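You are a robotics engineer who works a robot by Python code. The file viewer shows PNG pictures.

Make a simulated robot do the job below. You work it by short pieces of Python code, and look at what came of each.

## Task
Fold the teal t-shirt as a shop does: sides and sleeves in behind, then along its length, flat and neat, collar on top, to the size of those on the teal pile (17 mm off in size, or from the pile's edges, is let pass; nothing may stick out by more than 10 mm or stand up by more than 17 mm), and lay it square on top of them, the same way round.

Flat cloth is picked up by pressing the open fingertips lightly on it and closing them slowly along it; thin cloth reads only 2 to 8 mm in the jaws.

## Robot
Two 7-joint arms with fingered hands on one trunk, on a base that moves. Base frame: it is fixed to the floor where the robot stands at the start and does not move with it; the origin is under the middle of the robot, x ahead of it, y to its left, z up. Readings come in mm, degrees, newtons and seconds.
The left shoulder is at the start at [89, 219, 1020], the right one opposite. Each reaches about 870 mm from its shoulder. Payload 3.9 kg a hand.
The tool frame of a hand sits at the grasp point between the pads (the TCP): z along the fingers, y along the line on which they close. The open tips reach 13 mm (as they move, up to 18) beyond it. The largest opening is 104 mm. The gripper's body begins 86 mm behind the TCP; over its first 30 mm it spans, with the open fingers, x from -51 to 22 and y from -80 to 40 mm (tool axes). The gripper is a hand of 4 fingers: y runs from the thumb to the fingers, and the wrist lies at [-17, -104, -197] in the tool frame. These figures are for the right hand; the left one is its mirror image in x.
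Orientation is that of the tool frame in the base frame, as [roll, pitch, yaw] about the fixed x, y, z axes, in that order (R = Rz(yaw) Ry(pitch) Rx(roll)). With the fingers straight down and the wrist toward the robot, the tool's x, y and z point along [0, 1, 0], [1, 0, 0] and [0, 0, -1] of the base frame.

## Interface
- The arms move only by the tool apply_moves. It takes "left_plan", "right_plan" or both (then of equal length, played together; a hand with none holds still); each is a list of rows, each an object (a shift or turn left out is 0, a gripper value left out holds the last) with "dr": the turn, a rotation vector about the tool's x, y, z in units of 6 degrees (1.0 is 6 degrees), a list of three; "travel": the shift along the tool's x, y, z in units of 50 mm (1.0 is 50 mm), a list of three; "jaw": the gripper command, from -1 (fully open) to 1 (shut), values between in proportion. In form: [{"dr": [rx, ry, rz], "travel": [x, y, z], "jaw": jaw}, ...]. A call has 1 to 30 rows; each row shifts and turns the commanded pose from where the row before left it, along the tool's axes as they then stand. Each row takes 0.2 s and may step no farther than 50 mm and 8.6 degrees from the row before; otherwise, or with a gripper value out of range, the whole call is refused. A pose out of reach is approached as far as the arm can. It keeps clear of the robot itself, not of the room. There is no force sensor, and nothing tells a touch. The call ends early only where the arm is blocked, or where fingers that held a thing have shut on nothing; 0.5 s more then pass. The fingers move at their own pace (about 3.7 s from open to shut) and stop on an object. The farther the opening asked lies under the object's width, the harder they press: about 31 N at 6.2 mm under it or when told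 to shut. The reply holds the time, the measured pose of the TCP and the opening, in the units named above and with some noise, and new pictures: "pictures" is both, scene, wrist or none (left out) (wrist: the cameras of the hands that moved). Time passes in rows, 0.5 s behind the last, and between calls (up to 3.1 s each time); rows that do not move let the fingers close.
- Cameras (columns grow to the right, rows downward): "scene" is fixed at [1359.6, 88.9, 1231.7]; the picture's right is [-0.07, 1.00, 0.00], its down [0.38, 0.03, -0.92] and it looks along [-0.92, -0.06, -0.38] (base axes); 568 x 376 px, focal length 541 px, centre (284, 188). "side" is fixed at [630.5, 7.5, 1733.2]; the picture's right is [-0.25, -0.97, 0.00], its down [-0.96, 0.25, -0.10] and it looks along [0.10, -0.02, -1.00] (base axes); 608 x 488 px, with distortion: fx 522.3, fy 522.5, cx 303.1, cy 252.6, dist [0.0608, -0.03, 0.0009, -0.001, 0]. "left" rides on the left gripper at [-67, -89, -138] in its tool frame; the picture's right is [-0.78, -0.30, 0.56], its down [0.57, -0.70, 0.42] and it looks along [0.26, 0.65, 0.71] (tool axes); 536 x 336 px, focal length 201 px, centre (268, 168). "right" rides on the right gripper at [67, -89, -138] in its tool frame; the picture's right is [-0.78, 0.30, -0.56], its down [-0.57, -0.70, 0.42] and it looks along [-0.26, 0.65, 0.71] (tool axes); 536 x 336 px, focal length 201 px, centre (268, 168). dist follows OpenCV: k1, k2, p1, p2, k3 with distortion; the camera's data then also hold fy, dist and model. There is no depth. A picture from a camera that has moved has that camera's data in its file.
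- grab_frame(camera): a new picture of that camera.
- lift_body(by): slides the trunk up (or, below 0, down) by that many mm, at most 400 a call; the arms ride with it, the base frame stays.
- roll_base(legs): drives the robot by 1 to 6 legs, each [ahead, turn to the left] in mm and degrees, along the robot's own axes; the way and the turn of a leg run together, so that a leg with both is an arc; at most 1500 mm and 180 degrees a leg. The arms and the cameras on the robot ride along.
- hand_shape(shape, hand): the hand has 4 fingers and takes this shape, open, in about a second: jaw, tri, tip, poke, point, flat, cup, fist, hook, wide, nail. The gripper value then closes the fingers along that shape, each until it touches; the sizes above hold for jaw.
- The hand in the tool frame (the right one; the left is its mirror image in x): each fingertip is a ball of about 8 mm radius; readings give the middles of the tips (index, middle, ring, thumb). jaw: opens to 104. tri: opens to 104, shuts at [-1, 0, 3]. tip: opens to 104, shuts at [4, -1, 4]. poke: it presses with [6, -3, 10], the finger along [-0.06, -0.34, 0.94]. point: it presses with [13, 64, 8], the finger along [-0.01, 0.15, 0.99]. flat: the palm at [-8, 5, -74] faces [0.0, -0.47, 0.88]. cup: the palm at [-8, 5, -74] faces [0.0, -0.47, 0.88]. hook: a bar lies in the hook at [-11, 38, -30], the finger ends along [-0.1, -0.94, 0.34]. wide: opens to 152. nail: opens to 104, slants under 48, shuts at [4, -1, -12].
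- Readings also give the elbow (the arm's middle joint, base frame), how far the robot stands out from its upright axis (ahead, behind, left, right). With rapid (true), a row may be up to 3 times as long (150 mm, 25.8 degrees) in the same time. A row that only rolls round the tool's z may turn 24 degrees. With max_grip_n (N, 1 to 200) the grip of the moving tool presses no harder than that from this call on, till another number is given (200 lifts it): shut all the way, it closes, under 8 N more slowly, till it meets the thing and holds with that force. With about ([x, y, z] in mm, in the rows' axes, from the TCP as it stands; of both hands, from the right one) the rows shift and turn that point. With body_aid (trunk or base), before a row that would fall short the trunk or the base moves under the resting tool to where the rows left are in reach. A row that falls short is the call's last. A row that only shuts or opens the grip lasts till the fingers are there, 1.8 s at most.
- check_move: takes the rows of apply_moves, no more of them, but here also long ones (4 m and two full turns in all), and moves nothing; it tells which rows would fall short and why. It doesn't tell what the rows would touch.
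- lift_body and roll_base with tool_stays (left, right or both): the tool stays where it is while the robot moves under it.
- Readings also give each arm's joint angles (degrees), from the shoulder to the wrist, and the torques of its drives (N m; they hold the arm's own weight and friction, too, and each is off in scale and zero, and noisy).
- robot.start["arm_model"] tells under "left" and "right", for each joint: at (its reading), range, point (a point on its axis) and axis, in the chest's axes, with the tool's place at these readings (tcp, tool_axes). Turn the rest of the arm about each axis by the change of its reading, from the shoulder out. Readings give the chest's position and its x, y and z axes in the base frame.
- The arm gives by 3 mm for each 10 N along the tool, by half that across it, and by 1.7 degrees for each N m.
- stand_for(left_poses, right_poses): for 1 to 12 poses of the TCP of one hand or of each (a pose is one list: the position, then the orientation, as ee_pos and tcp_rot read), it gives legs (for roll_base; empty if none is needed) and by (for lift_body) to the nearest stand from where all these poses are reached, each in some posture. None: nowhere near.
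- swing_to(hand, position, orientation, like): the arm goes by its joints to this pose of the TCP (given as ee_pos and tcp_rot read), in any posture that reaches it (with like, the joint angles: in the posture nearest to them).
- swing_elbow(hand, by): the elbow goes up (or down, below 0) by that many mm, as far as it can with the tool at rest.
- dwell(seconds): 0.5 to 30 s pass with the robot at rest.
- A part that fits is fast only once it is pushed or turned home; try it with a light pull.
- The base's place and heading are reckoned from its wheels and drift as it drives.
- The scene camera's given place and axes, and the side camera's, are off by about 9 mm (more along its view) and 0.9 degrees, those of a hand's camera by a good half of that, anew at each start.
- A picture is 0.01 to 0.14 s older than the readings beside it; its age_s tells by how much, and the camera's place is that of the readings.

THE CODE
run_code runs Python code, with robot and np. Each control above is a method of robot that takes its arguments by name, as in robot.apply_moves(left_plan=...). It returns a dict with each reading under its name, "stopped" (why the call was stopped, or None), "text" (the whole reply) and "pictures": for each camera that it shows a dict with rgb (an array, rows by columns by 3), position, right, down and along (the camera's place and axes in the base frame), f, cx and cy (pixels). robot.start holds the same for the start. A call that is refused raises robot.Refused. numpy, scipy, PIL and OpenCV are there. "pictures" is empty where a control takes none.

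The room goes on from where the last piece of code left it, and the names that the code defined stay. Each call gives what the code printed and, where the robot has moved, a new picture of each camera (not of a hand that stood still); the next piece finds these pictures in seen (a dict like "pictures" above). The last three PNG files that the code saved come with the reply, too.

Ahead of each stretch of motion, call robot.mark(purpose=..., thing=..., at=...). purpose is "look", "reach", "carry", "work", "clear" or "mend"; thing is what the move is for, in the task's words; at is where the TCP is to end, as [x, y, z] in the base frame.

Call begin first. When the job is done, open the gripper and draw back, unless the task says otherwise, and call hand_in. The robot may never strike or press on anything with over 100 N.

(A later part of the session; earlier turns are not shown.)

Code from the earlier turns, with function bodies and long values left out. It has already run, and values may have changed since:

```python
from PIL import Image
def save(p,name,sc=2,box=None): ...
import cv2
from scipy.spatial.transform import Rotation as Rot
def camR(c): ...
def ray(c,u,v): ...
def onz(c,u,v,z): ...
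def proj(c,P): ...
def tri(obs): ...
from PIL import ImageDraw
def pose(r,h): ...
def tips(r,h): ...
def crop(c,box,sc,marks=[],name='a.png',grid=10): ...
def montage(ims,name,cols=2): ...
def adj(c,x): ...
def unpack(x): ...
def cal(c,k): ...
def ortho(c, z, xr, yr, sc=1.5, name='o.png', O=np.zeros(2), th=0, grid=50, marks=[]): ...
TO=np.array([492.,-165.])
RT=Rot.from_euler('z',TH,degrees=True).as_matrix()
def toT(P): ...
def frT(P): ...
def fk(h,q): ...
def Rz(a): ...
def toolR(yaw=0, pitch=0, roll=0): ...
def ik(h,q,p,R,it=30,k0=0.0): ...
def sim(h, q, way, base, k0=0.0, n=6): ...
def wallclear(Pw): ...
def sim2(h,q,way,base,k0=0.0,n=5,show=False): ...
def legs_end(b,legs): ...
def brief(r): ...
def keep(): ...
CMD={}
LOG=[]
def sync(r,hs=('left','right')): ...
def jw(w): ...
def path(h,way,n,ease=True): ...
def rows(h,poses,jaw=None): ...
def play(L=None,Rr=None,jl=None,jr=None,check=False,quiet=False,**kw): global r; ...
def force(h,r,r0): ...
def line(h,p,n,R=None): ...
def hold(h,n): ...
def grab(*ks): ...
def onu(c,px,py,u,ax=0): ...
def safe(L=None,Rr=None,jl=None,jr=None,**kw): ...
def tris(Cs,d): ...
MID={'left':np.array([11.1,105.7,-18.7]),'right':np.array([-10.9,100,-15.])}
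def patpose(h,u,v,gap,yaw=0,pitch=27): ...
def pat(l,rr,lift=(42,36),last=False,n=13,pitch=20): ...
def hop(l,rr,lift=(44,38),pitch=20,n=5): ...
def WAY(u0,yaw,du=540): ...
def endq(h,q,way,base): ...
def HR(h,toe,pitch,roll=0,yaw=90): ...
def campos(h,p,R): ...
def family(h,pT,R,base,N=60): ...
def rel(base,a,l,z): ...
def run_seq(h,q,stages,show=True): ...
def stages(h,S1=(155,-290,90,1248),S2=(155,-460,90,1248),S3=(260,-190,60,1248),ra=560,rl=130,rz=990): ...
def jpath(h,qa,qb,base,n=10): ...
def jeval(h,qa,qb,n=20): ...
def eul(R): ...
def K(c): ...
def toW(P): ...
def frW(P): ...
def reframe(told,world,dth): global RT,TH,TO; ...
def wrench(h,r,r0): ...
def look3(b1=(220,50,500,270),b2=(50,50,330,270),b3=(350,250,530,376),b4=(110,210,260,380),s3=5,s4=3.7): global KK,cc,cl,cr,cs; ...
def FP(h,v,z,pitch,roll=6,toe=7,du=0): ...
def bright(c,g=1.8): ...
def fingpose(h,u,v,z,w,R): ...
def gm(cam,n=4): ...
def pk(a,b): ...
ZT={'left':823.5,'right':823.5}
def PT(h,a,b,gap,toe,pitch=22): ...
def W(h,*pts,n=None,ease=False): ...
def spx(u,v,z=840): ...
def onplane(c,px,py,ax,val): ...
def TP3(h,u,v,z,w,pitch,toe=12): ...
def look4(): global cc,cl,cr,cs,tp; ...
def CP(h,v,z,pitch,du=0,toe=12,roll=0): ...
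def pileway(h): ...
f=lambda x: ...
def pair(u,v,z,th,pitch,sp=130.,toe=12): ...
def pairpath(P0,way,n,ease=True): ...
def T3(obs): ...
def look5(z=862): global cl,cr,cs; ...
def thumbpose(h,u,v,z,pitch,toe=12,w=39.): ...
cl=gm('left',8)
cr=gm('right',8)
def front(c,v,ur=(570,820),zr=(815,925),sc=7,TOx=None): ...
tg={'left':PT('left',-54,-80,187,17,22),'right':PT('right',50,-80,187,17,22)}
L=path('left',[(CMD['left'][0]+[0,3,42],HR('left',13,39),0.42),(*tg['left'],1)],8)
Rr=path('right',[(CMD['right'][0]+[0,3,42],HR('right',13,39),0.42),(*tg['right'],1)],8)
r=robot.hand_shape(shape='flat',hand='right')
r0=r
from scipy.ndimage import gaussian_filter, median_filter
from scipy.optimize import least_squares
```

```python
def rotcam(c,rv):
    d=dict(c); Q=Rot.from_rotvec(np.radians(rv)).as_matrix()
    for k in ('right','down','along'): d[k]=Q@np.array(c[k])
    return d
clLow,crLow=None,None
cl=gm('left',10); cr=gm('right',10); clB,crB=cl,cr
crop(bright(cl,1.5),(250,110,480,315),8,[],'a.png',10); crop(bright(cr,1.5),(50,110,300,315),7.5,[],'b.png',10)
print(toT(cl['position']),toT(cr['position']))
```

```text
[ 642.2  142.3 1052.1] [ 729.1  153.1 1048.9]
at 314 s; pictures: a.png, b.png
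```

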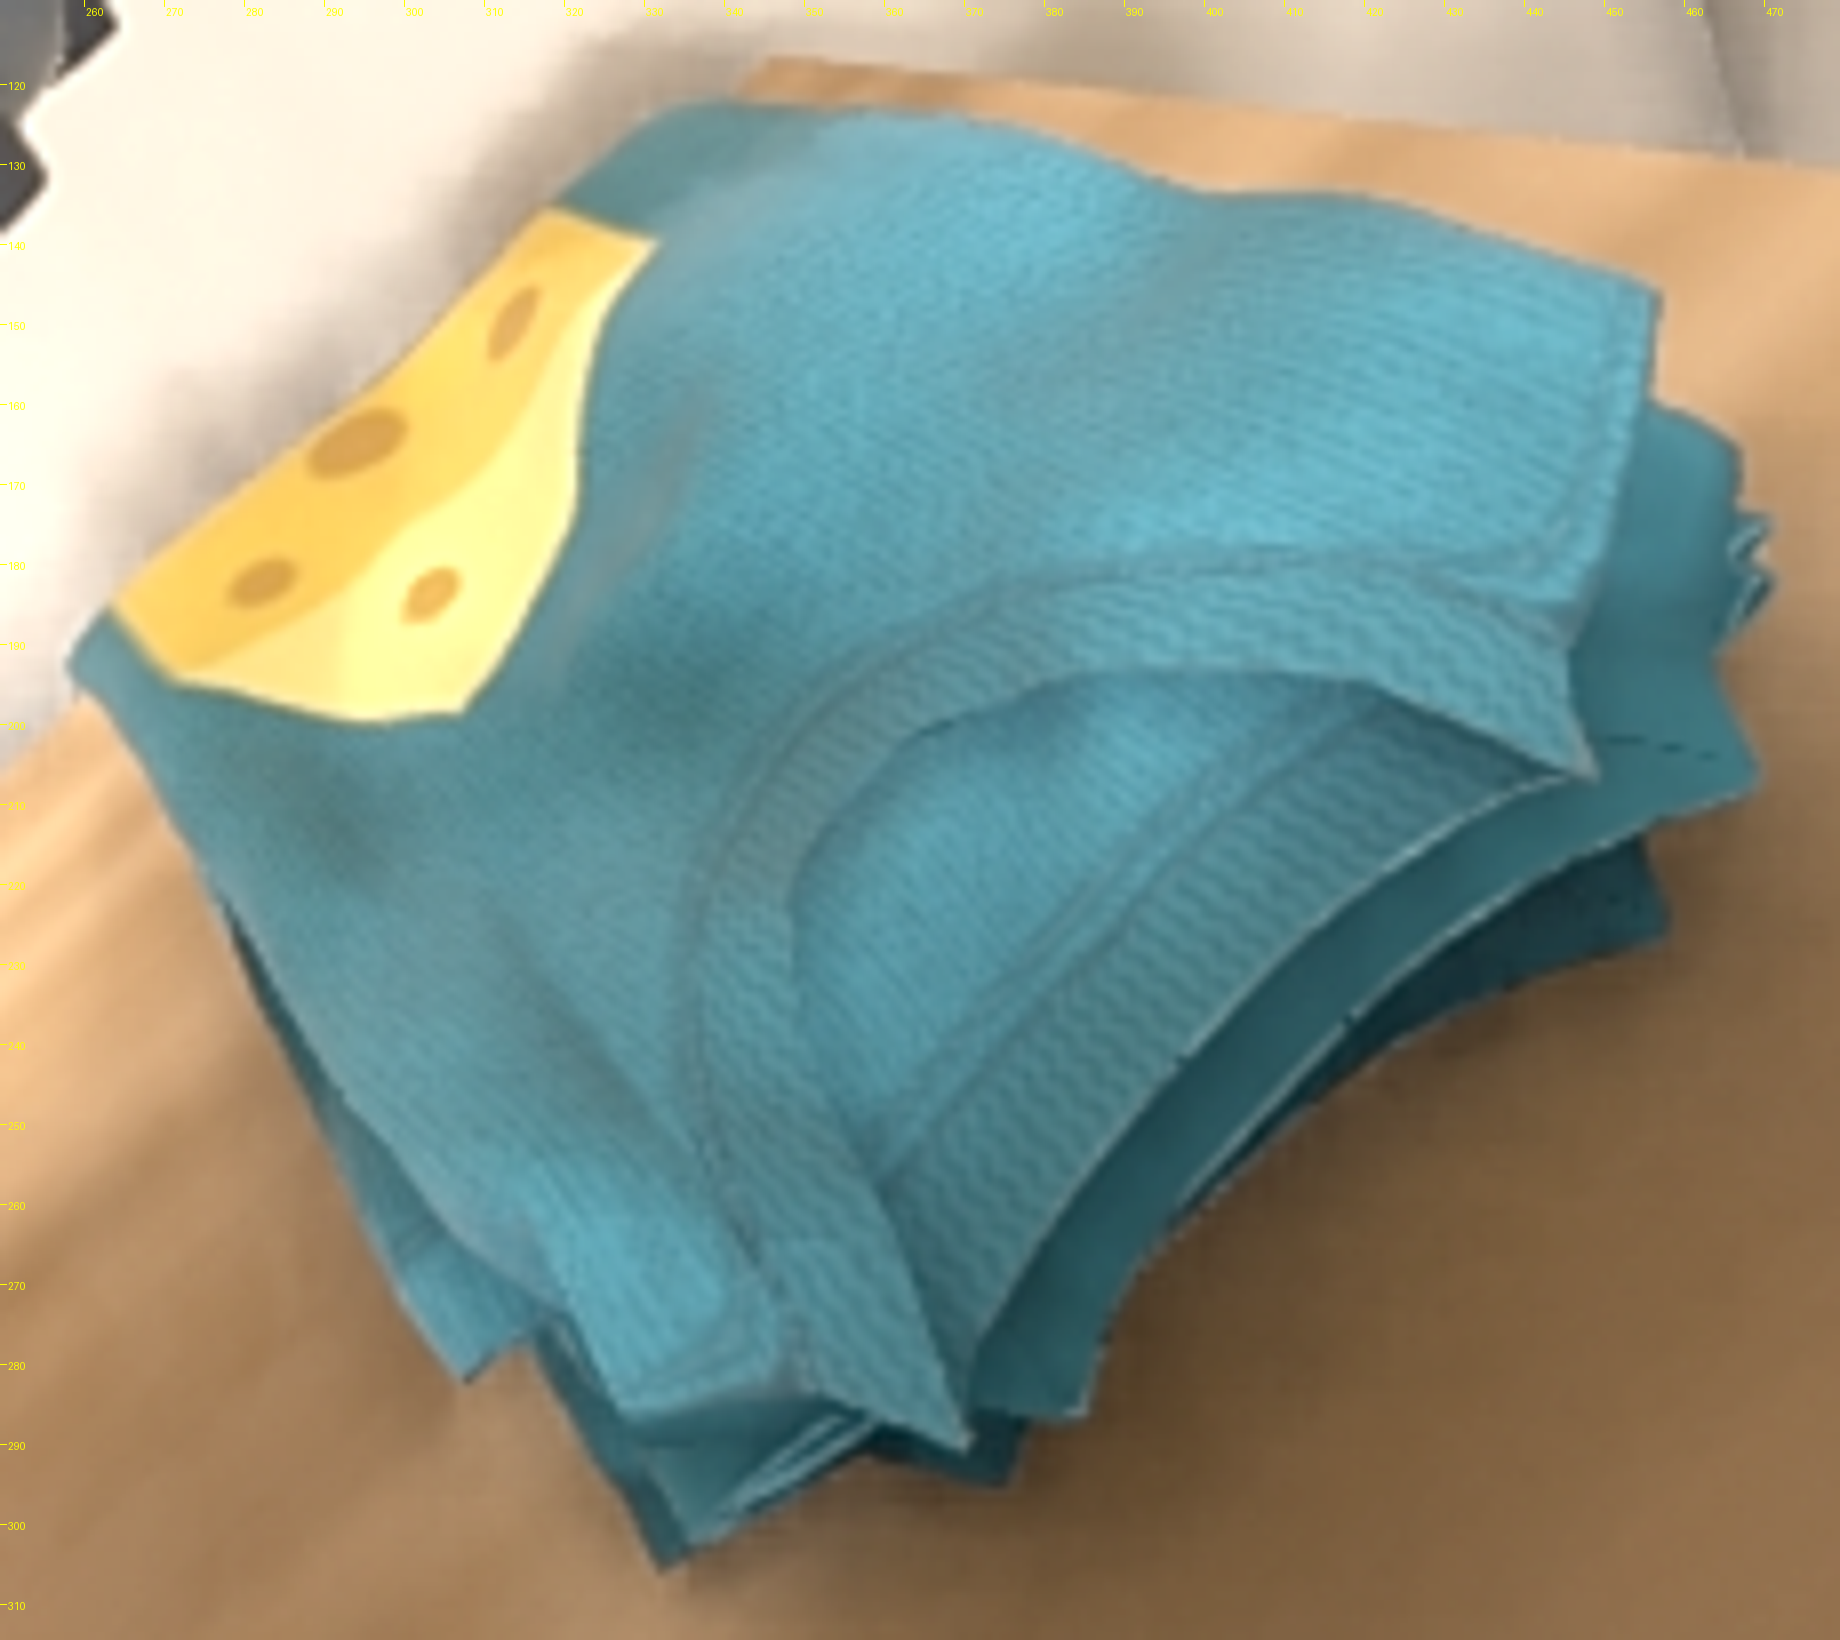

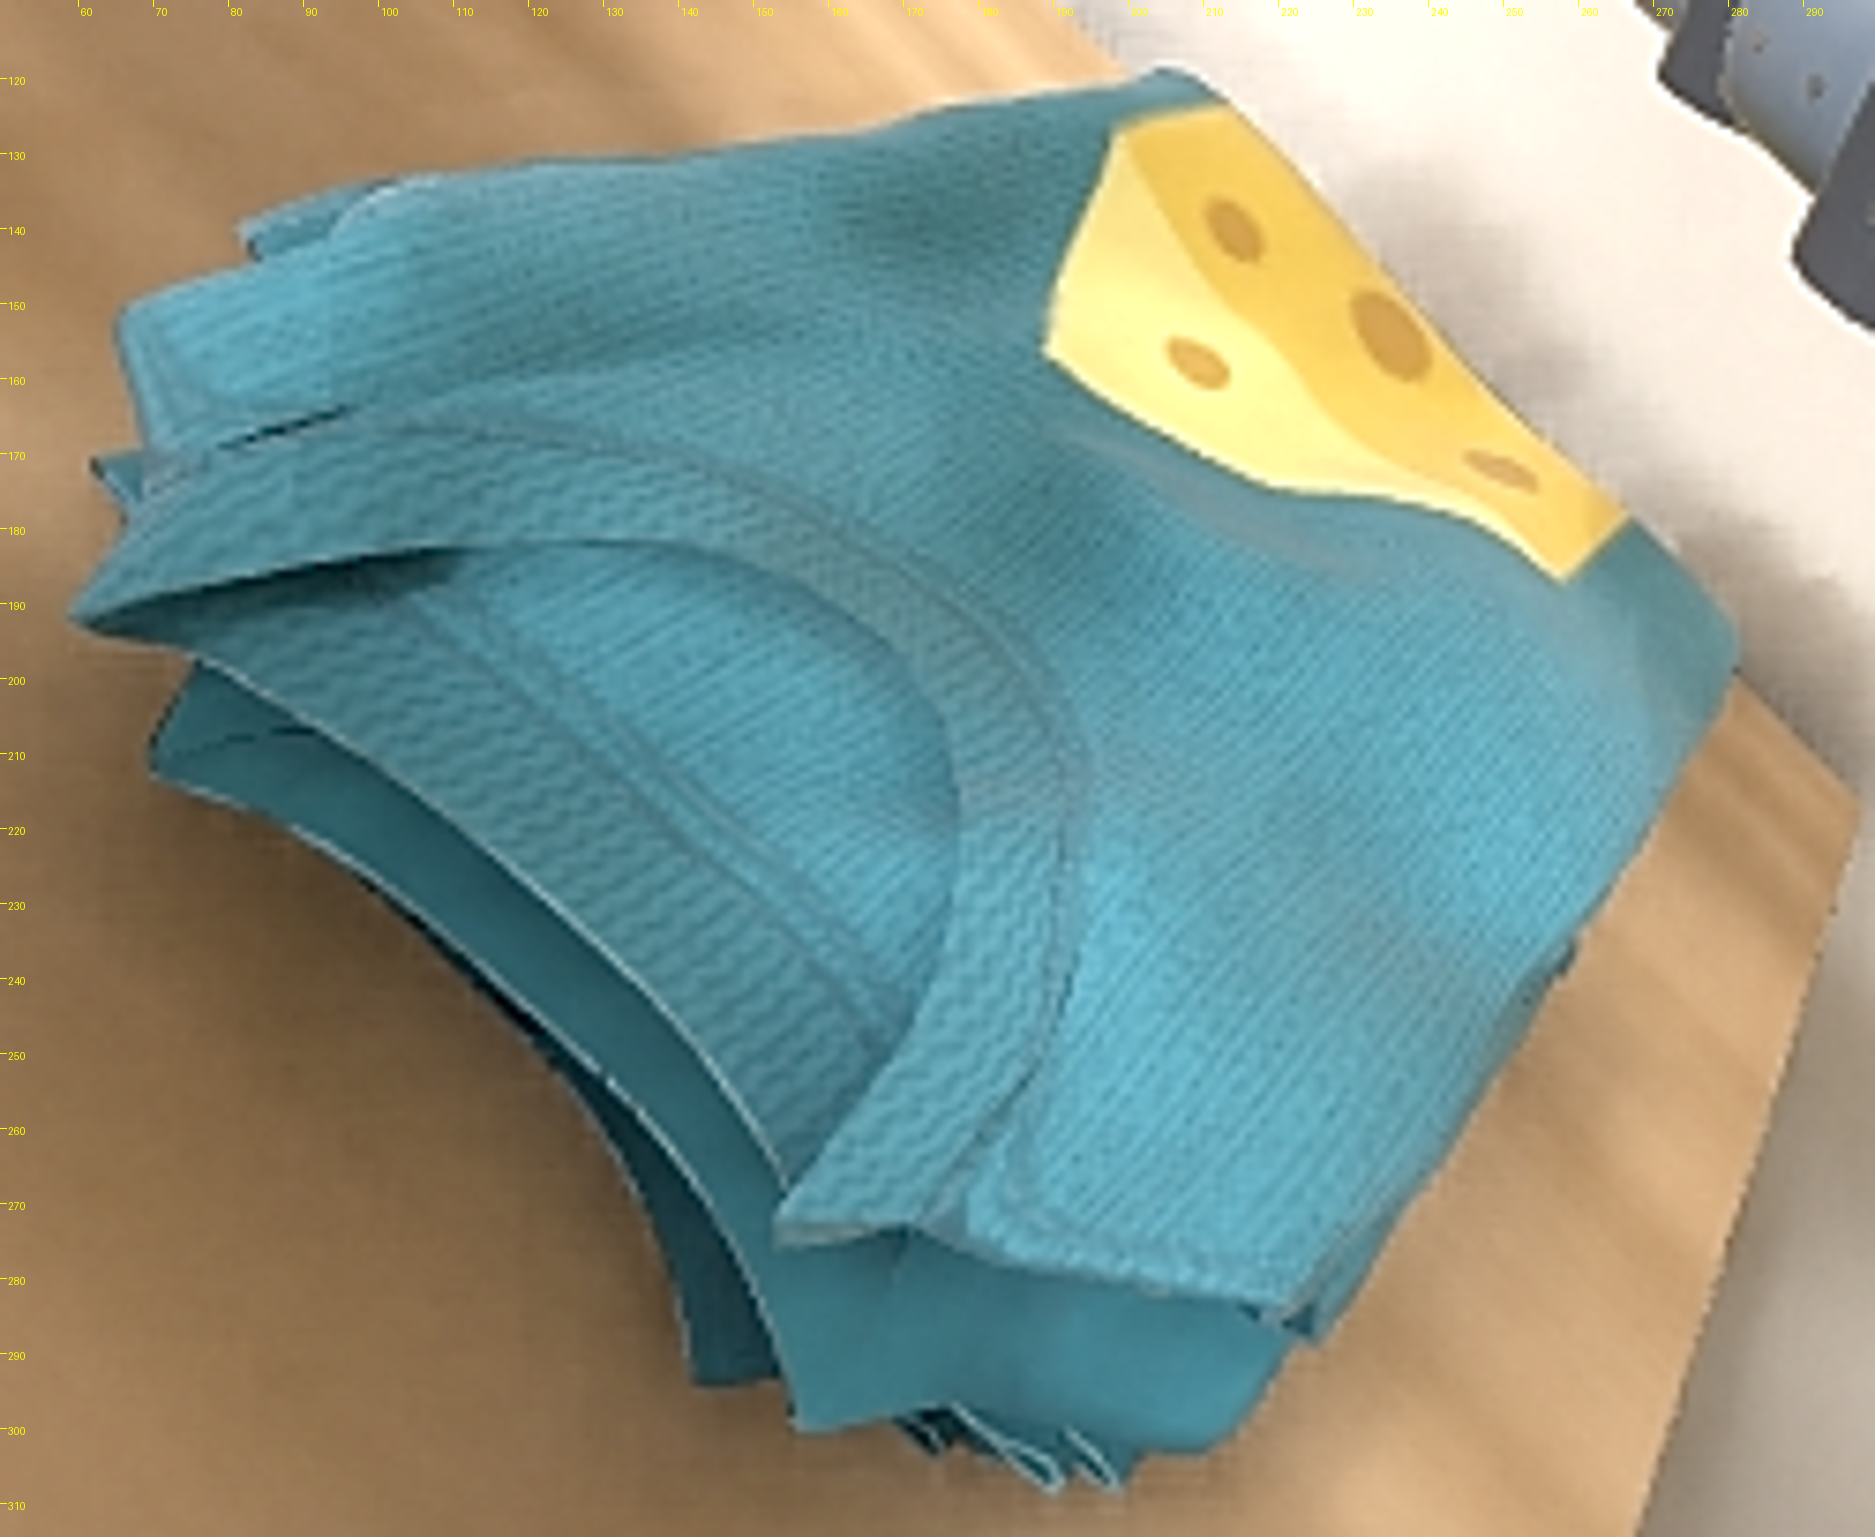

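```python
M=[('hole a',(282.3,182.3),(214.2,140.3)),('hole b',(294.2,164.8),(235,154.3)),('hole c',(313.6,149.8),(249.8,172.3)),('hole d',(303.4,183.7),(209.3,158)),('tip',(307.6,198.4),(188.6,156.6)),('cor',(331.8,139.5),(258,187.4)),
('neck L',(370.6,290.7),(59,192)),('neck R',(449.3,206.6),(153,275)),('pile neck L',(385,286.2),(69.5,212.3)),('pile neck R',(469.3,208.2),(156,300)),('low neck R',(458,226),(142,294)),('hem L',(307.8,282.3),(81.3,139.7)),('sh L',(327,286),(65.3,151.5)),('sh R',(457,146),(222.5,285)),('table corner',(345.2,116.5),(297.5,216))]
for nm,a_,b_ in M: print(nm,T3([(clB,*a_),(crB,*b_)]))
KN={'pile neck L':(646,241.5,853.5),'pile neck R':(745.2,242,852.3),'low neck R':(734,247,831),'table corner':(858,556,823.5)}
def res(x):
    a,b=rotcam(clB,x[:3]),rotcam(crB,x[3:]); o=[]
    for nm,a_,b_ in M:
        P,e=tri([(a,*a_),(b,*b_)]); o+=list(proj(a,P)[0]-a_)+list(proj(b,P)[0]-b_)
        if nm in KN: o+=list((toT(P)-KN[nm])*(np.array([.1,.1,.3]) if nm=='table corner' else 0.35))
    return np.r_[o,x*1.2]
s=least_squares(res,np.zeros(6),diff_step=None,x_scale=1.); print(s.x)
aB,bB=rotcam(clB,s.x[:3]),rotcam(crB,s.x[3:])
for nm,a_,b_ in M: print(nm,T3([(aB,*a_),(bB,*b_)]))
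def sweep(a,b,ur=(585,805),vr=(225,490),zs=np.arange(845,925,1.),sig=5,name='c.png'):
    us=np.arange(ur[1],ur[0],-1.); vs=np.arange(vr[1],vr[0],-1.); U,V=np.meshgrid(us,vs,indexing='ij'); S=[]
    g=[c['rgb'].astype('f4').mean(2) for c in (a,b)]
    for z in zs:
        P=np.stack([U,V,np.full_like(U,z)],-1).reshape(-1,3)@RT.T+np.r_[TO,0]; I=[]
        for c,gg in zip((a,b),g):
            px=np.array(proj(c,P)); x=cv2.remap(gg,px[:,0].reshape(U.shape).astype('f4'),px[:,1].reshape(U.shape).astype('f4'),cv2.INTER_CUBIC)
            x=np.log(np.maximum(x,5)); x=gaussian_filter(x,0.7)-gaussian_filter(x,5); I.append(x)
        G=lambda x: gaussian_filter(x,sig)
        S.append(G(I[0]*I[1])/np.sqrt(G(I[0]**2)*G(I[1]**2)+1e-12))
    S=np.array(S); S=gaussian_filter(S,(0.7,2,2)); Z=median_filter(zs[S.argmax(0)],9); C=S.max(0)
    col=cv2.applyColorMap(np.clip((Z-860)/50*255,0,255).astype('u1'),cv2.COLORMAP_TURBO)[...,::-1]*np.clip((C-0.1)*3,0.15,1)[...,None]
    im=Image.fromarray(col.astype('u1')).resize((U.shape[1]*5,U.shape[0]*5),Image.BILINEAR); d=ImageDraw.Draw(im)
    for i in range(5,len(us),15):
        d.text((0,i*5),str(int(us[i])),fill='white')
        for j in range(10,len(vs),15):
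            if C[i,j]>0.25: d.text((j*5,i*5),str(int(Z[i,j])),fill='black')
    for j in range(10,len(vs),15): d.text((j*5,0),str(int(vs[j])),fill='white')
    im.save(name); return us,vs,Z,C
hm0=sweep(aB,bB)
```

```text
hole a (array([642.6, 428.9, 886.6]), [array([-0.9, -1. ]), array([-1. ,  0.9])])
hole b (array([678.6, 449.3, 883.6]), [array([-0.8, -0.9]), array([-0.9,  0.8])])
hole c (array([718. , 435.9, 886.3]), [array([-0.8, -0.8]), array([-0.9,  0.9])])
hole d (array([663.8, 391.5, 882. ]), [array([-1., -1.]), array([-1.1,  1. ])])
tip (array([652.1, 355. , 886.6]), [array([-1.4, -1.4]), array([-1.6,  1.4])])
cor (array([743.3, 409.8, 892.4]), [array([-0.9, -0.9]), array([-0.9,  0.9])])
neck L (array([634.3, 234.5, 876.7]), [array([-3.2, -3.4]), array([-4.6,  2.6])])
neck R (array([725.8, 239.1, 875.4]), [array([-2.8, -1.6]), array([-2.3,  2.5])])
pile neck L (array([644.9, 237.6, 860.5]), [array([-2.9, -2.9]), array([-3.8,  2.5])])
pile neck R (array([741.3, 238.6, 854.7]), [array([-2.5, -1.3]), array([-1.8,  2.2])])
low neck R (array([729.9, 243.2, 836.5]), [array([-2. , -1.2]), array([-1.6,  1.8])])
hem L (array([595.3, 272.9, 881.6]), [array([-2.4, -3.1]), array([-3.9,  2.1])])
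sh L (array([610.4, 251.2, 890.1]), [array([-2.2, -2.6]), array([-3.3,  1.8])])
sh R (array([771.7, 259.2, 893.5]), [array([-2.5, -1.2]), array([-1.7,  2.3])])
table corner (array([873.2, 589.4, 805.2]), [array([-0.4, -0.4]), array([-0.4,  0.5])])
[ 0.7 -0.3 -0.  -0.3 -1.1  1. ]
hole a (array([643.2, 421.3, 891.9]), [array([0.5, 0.5]), array([ 0.5, -0.6])])
hole b (array([678.1, 440.5, 890. ]), [array([0.4, 0.4]), array([ 0.4, -0.5])])
hole c (array([716.4, 428.4, 892.6]), [array([0.3, 0.2]), array([ 0.3, -0.3])])
hole d (array([664. , 387.2, 886. ]), [array([0.4, 0.4]), array([ 0.4, -0.4])])
tip (array([652.5, 352.8, 889. ]), [array([0.2, 0.2]), array([ 0.2, -0.2])])
cor (array([741.4, 404.3, 898.1]), [array([0.1, 0. ]), array([ 0. , -0.1])])
neck L (array([634.8, 236.1, 873.4]), [array([-0.3, -0.3]), array([-0.4,  0.3])])
neck R (array([727.5, 241.3, 873.8]), [array([-0.7, -0.4]), array([-0.5,  0.6])])
pile neck L (array([645.7, 239.6, 856.8]), [array([-0., -0.]), array([-0.,  0.])])
pile neck R (array([743.7, 241.3, 852.3]), [array([-0.3, -0.2]), array([-0.2,  0.3])])
low neck R (array([732.5, 246.2, 833.2]), [array([0.3, 0.1]), array([ 0.2, -0.2])])
hem L (array([595.5, 273.7, 879.4]), [array([-0., -0.]), array([-0.,  0.])])
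sh L (array([610.7, 252. , 887.9]), [array([0.5, 0.6]), array([ 0.7, -0.4])])
sh R (array([773.1, 261.1, 893.9]), [array([-1.4, -0.6]), array([-0.9,  1.2])])
table corner (array([862.5, 569.1, 822. ]), [array([0.1, 0.1]), array([ 0.1, -0.1])])
at 314 s; pictures: c.png
```

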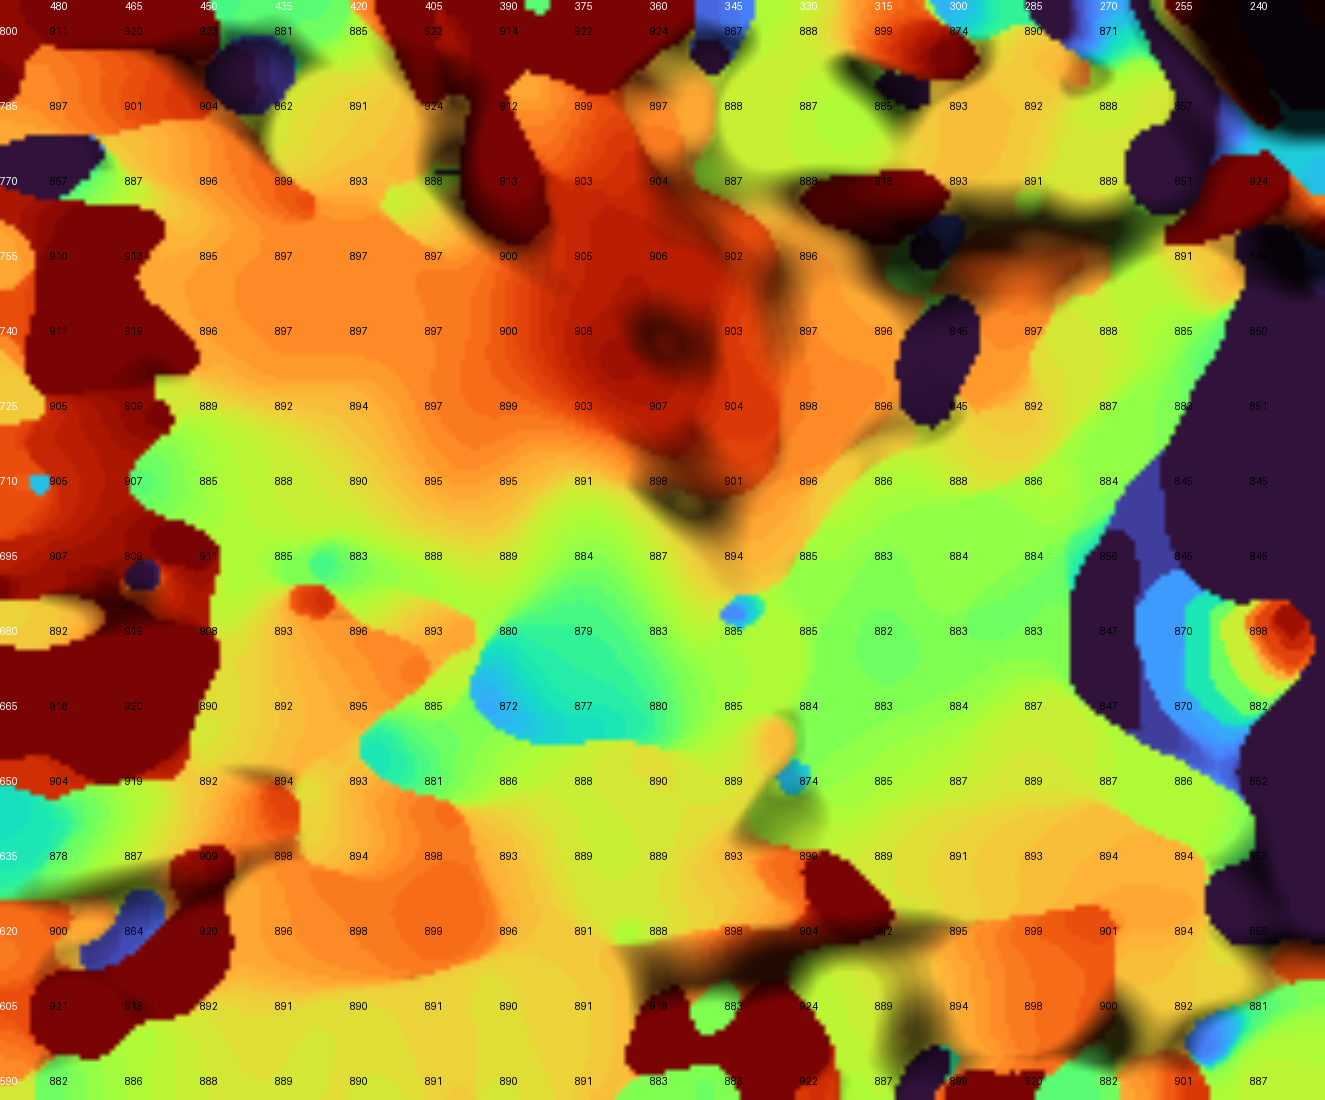

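```python
L=W('left',(-58,-48,105,17,23,0.5),(-58,-45,70,17,23,0.72),(-58,-45,37,17,23,1),n=11,ease=True)
Rr=W('right',(46,-56,105,17,23,0.5),(46,-53,70,17,23,0.72),(46,-53,37,17,23,1),n=11,ease=True)
print(np.linalg.norm(campos('left',*L[-1])-campos('right',*Rr[-1])), L[-1][0]+L[-1][1]@[-41,56,-47], Rr[-1][0]+Rr[-1][1]@[42.6,56,-47])
robot.mark(purpose='work',thing='teal t-shirt',at=[float(x) for x in frT(Rr[-1][0])])
safe(L,Rr)
print(toT(tips(r,'left')),toT(tips(r,'right')))
print(force('left',r,r0),force('right',r,r0))
look5(870)
```

```text
87.17235631961701 [667.2 351.4 875.1] [703.4 342.9 875.3]
t 316.2 stopped None
left T [618.1 332.1 816.3] rot [155.6, 0.6, 151.5] w 0.0 elbow [ 224.   213.1 1057.8] q [44.9, 22.5, -84.1, 78.1, -12.8, -77.4, 111.6]
right T [753.8 324.8 819. ] rot [155.3, 0.2, -174.5] w 0.0 elbow [ 771.8 -112.9 1164.9] q [62.8, 43.8, -103.4, 68.8, 57.1, 17.7, 26.0]
base T [ 295.4 -189.4] 56.150000000000006 chest [742.5, -400.2, 1247.8]
left err [-0.2  0.4  6.3] ang [-1.4 -0.6 -0.2] w 0.0 tq [7.11, 0.92, 2.07, 2.72, 1.21, 0.92, -0.13]
right err [-0.   1.2  8.8] ang [-1.7 -0.2 -0. ] w 0.0 tq [8.74, 3.51, 0.43, -0.77, -0.81, -1.22, -0.05]
[[657.1 402.3 881.8]
 [632.4 421.2 881.5]
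 [603.1 419.  876.8]
 [665.6 350.5 882.7]] [[714.7 393.9 883.5]
 [738.6 413.6 884.5]
 [767.7 411.9 883.3]
 [706.1 343.4 885.4]]
[ -2.   -1.1 -13.2] [ -0.6   0.5 -12.1]
at 318 s; pictures: scene, right, left, side, b.png, c.png, a.png
```

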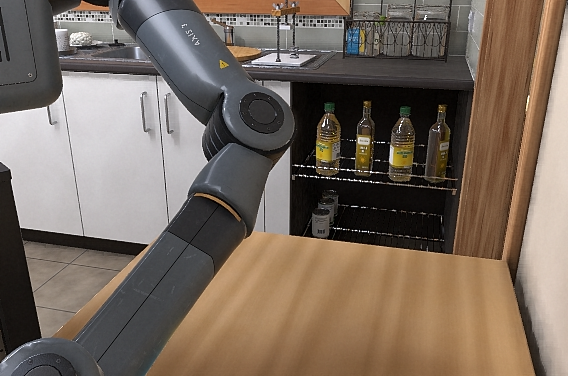

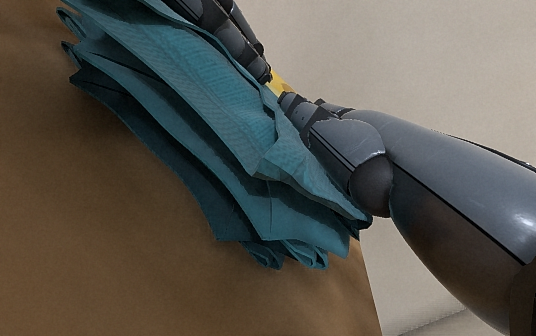

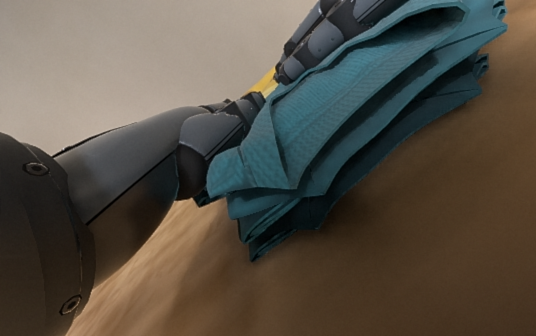

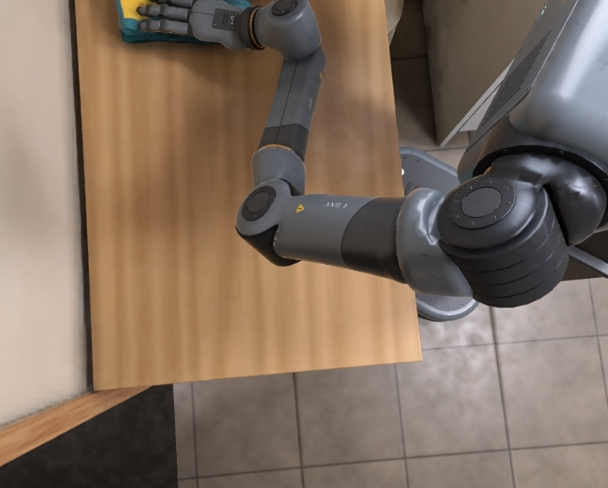

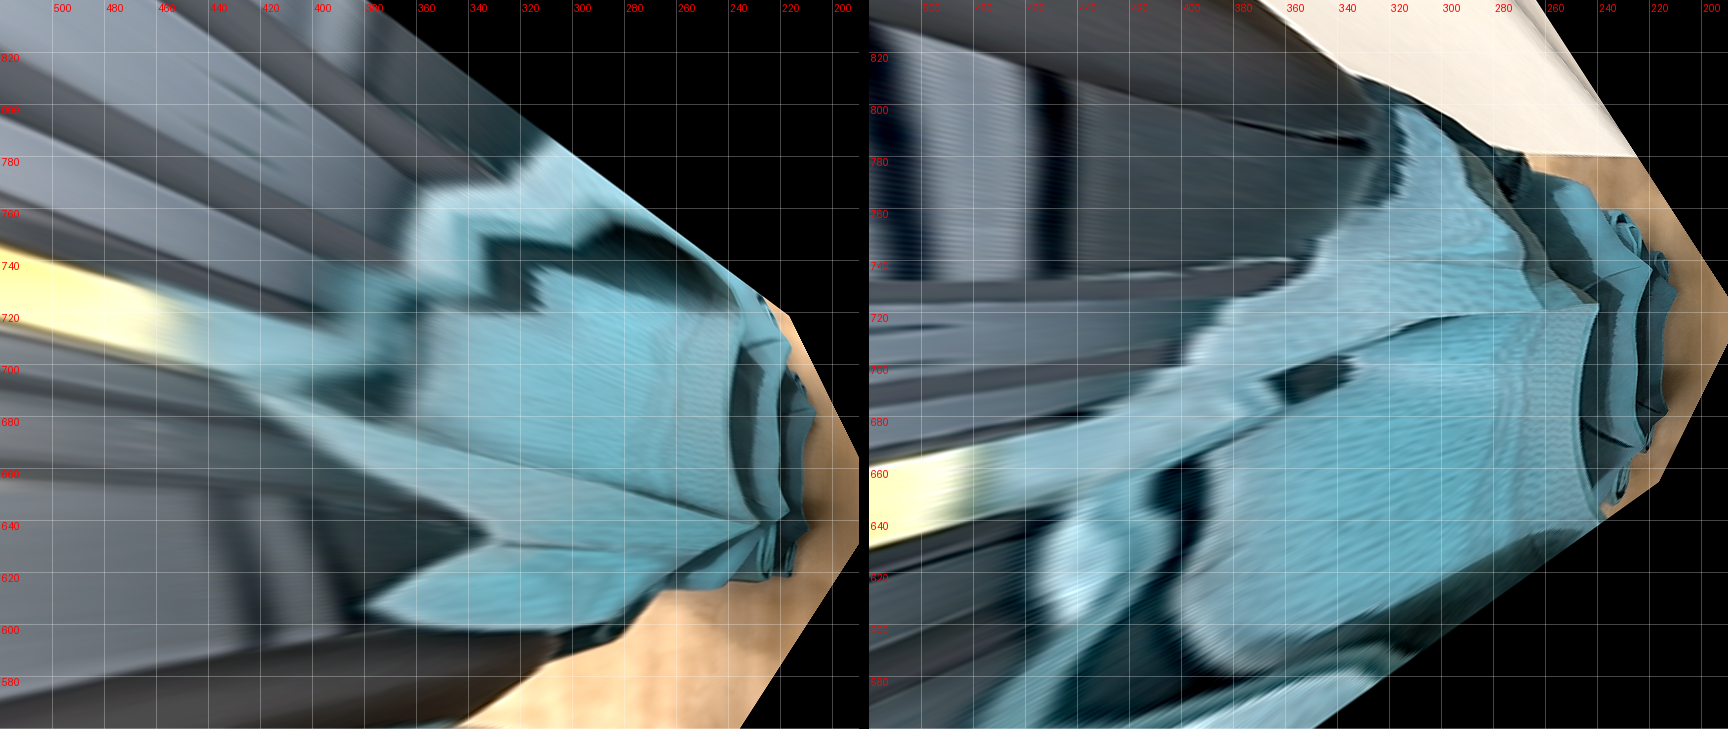

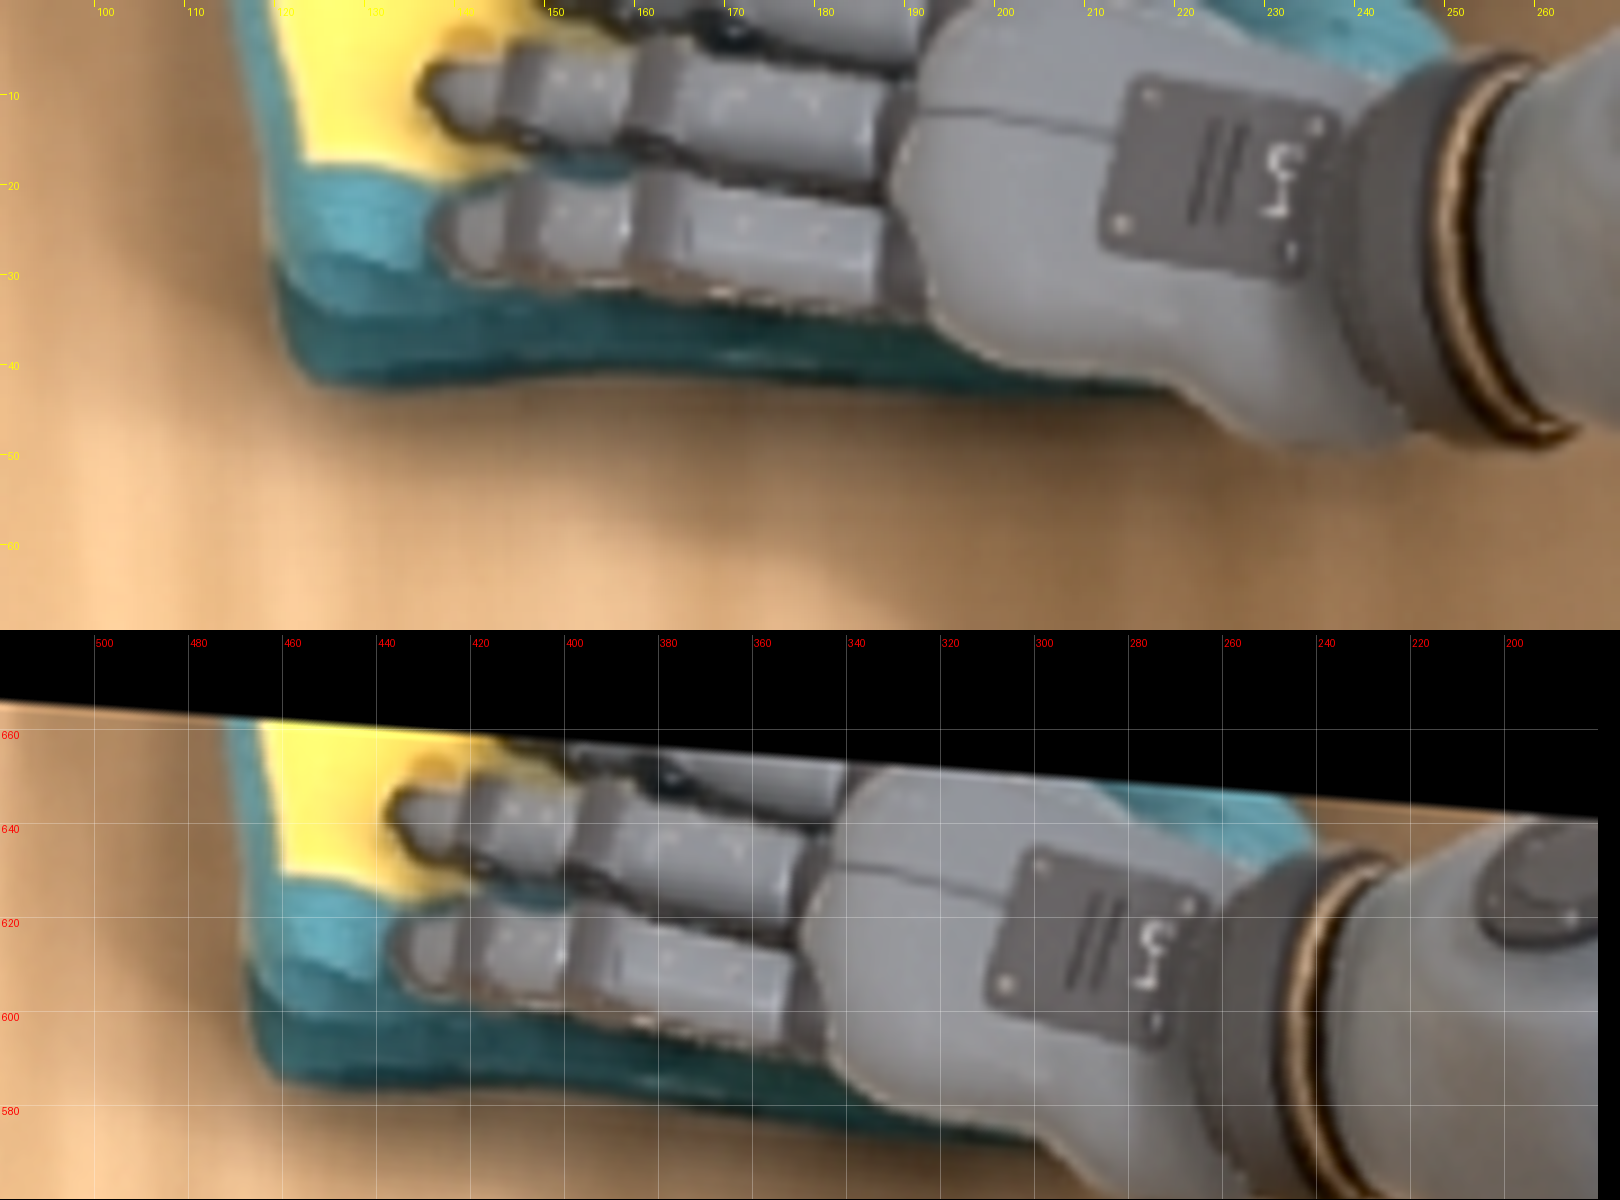

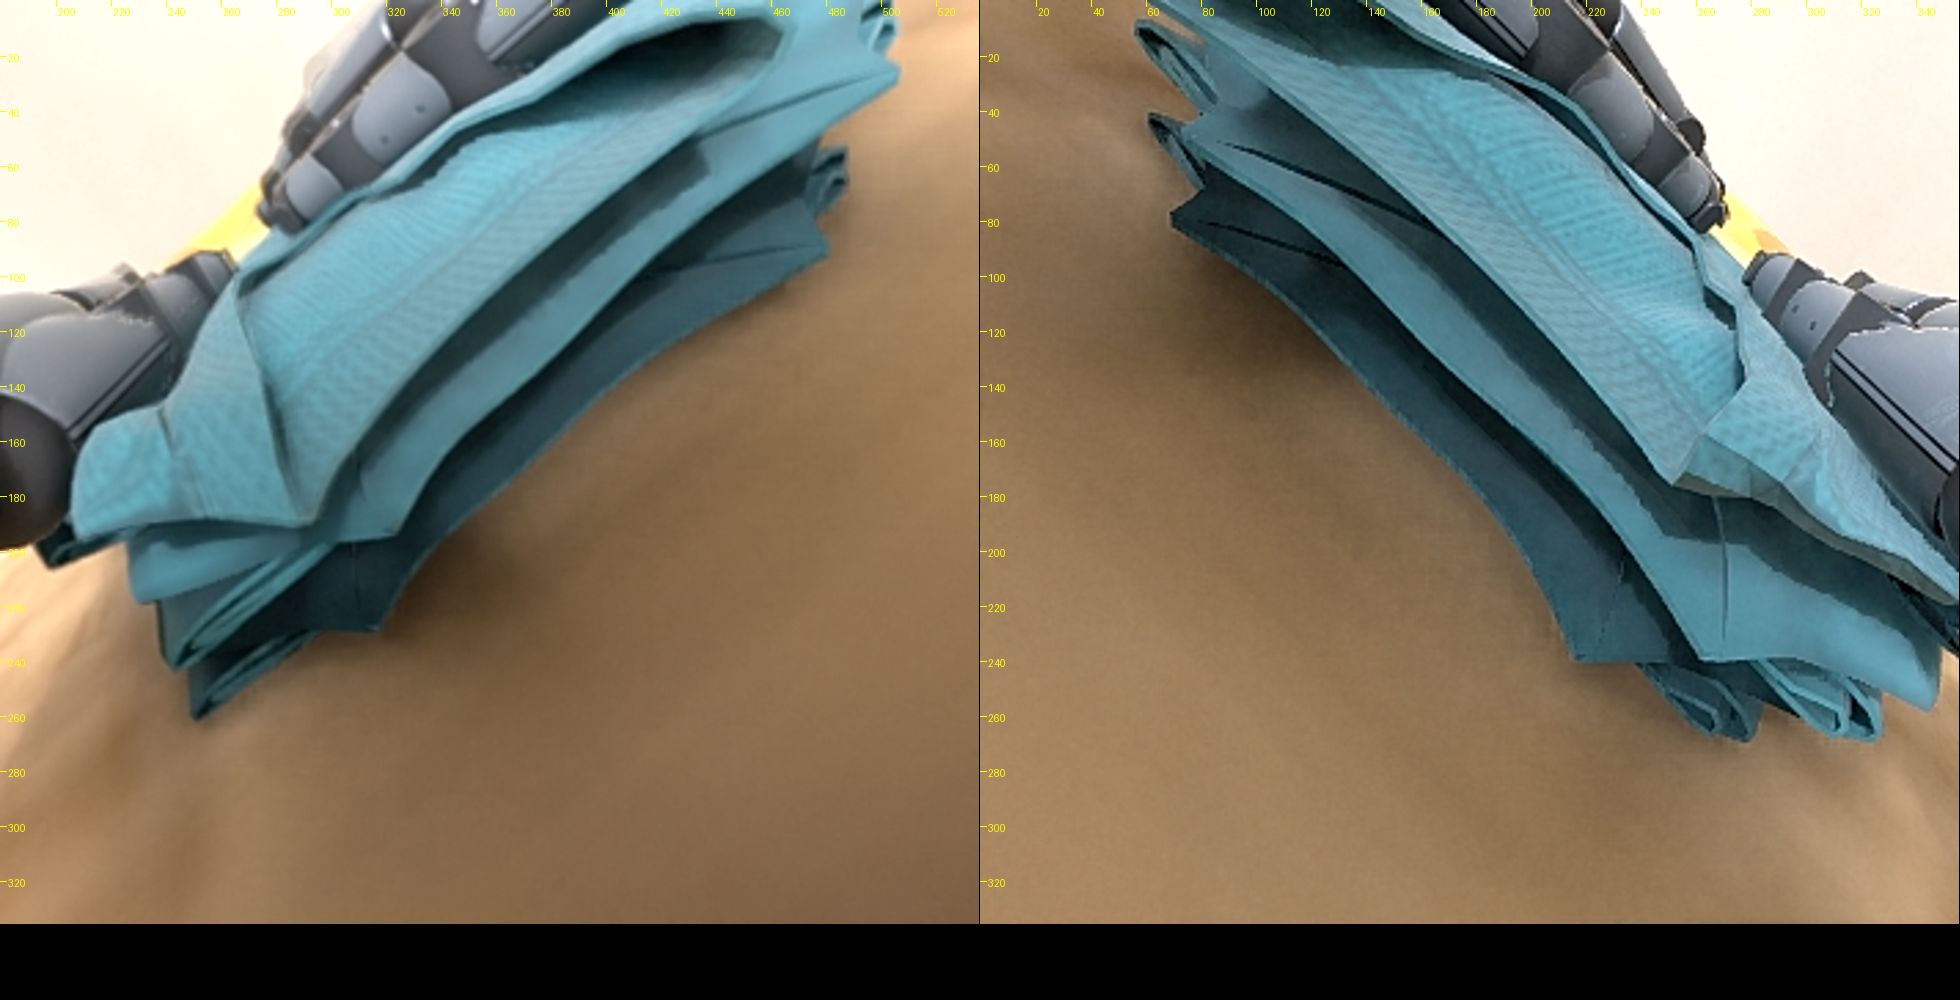

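```python
L=W('left',(-58,-45,66,17,23,0.3),(-60,-62,96,17,23,0.55),(-62,-140,112,17,22,1),n=9,ease=True)
Rr=W('right',(46,-53,66,17,23,0.3),(50,-68,96,17,23,0.55),(56,-140,112,17,22,1),n=9,ease=True)
robot.mark(purpose='work',thing='teal t-shirt',at=[float(x) for x in frT(Rr[-1][0])])
safe(L,Rr); r0=r
cl=gm('left',8); cr=gm('right',8); cs=gm('side')
print(toT(cl['position']),toT(cr['position']))
def fronts(v=330,name='a.png',zr=(815,935),sc=6.5):
    a=front(bright(cl,1.3),v,zr=zr,sc=sc); b=front(bright(cr,1.3),v,zr=zr,sc=sc); im=Image.new('RGB',(a.width,a.height*2+6)); im.paste(a,(0,0)); im.paste(b,(0,a.height+6)); im.save(name)
fronts(280)
im=Image.new('RGB',(1960,1000)); im.paste(crop(bright(cl,1.5),(230,40,490,290),3.75,[],None,20),(0,0)); im.paste(crop(bright(cr,1.5),(46,40,306,290),3.75,[],None,20),(980,0)); im.save('b.png')
```

```text
t 320.8 stopped None
left T [613.5 236.7 885.8] rot [157.6, 0.1, 151.3] w 0.0 elbow [ 226.6  209.5 1056.1] q [44.5, 21.6, -83.0, 97.9, -11.4, -96.9, 105.8]
right T [764.2 235.8 886.6] rot [157.8, -0.1, -174.5] w 0.0 elbow [ 812.8 -214.6 1225.1] q [61.8, 68.7, -96.7, 99.4, 56.7, 7.7, 20.4]
base T [ 295.4 -189.4] 56.150000000000006 chest [745.5, -398.3, 1247.7]
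left err [-0.5  1.  -0.8] ang [-0.4 -0.2  0.2] w 0.0 tq [11.59, -0.52, 6.27, 4.52, -1.33, -0.14, 0.03]
right err [ 0.1  0.1 -0.2] ang [-0.2  0.1  0.1] w 0.0 tq [12.94, 5.7, 6.64, -0.21, -0.82, 1.07, 0.22]
[634.   81.6 977.3] [734.7  92.8 974.4]
at 321 s; pictures: scene, right, left, side, a.png, b.png
```

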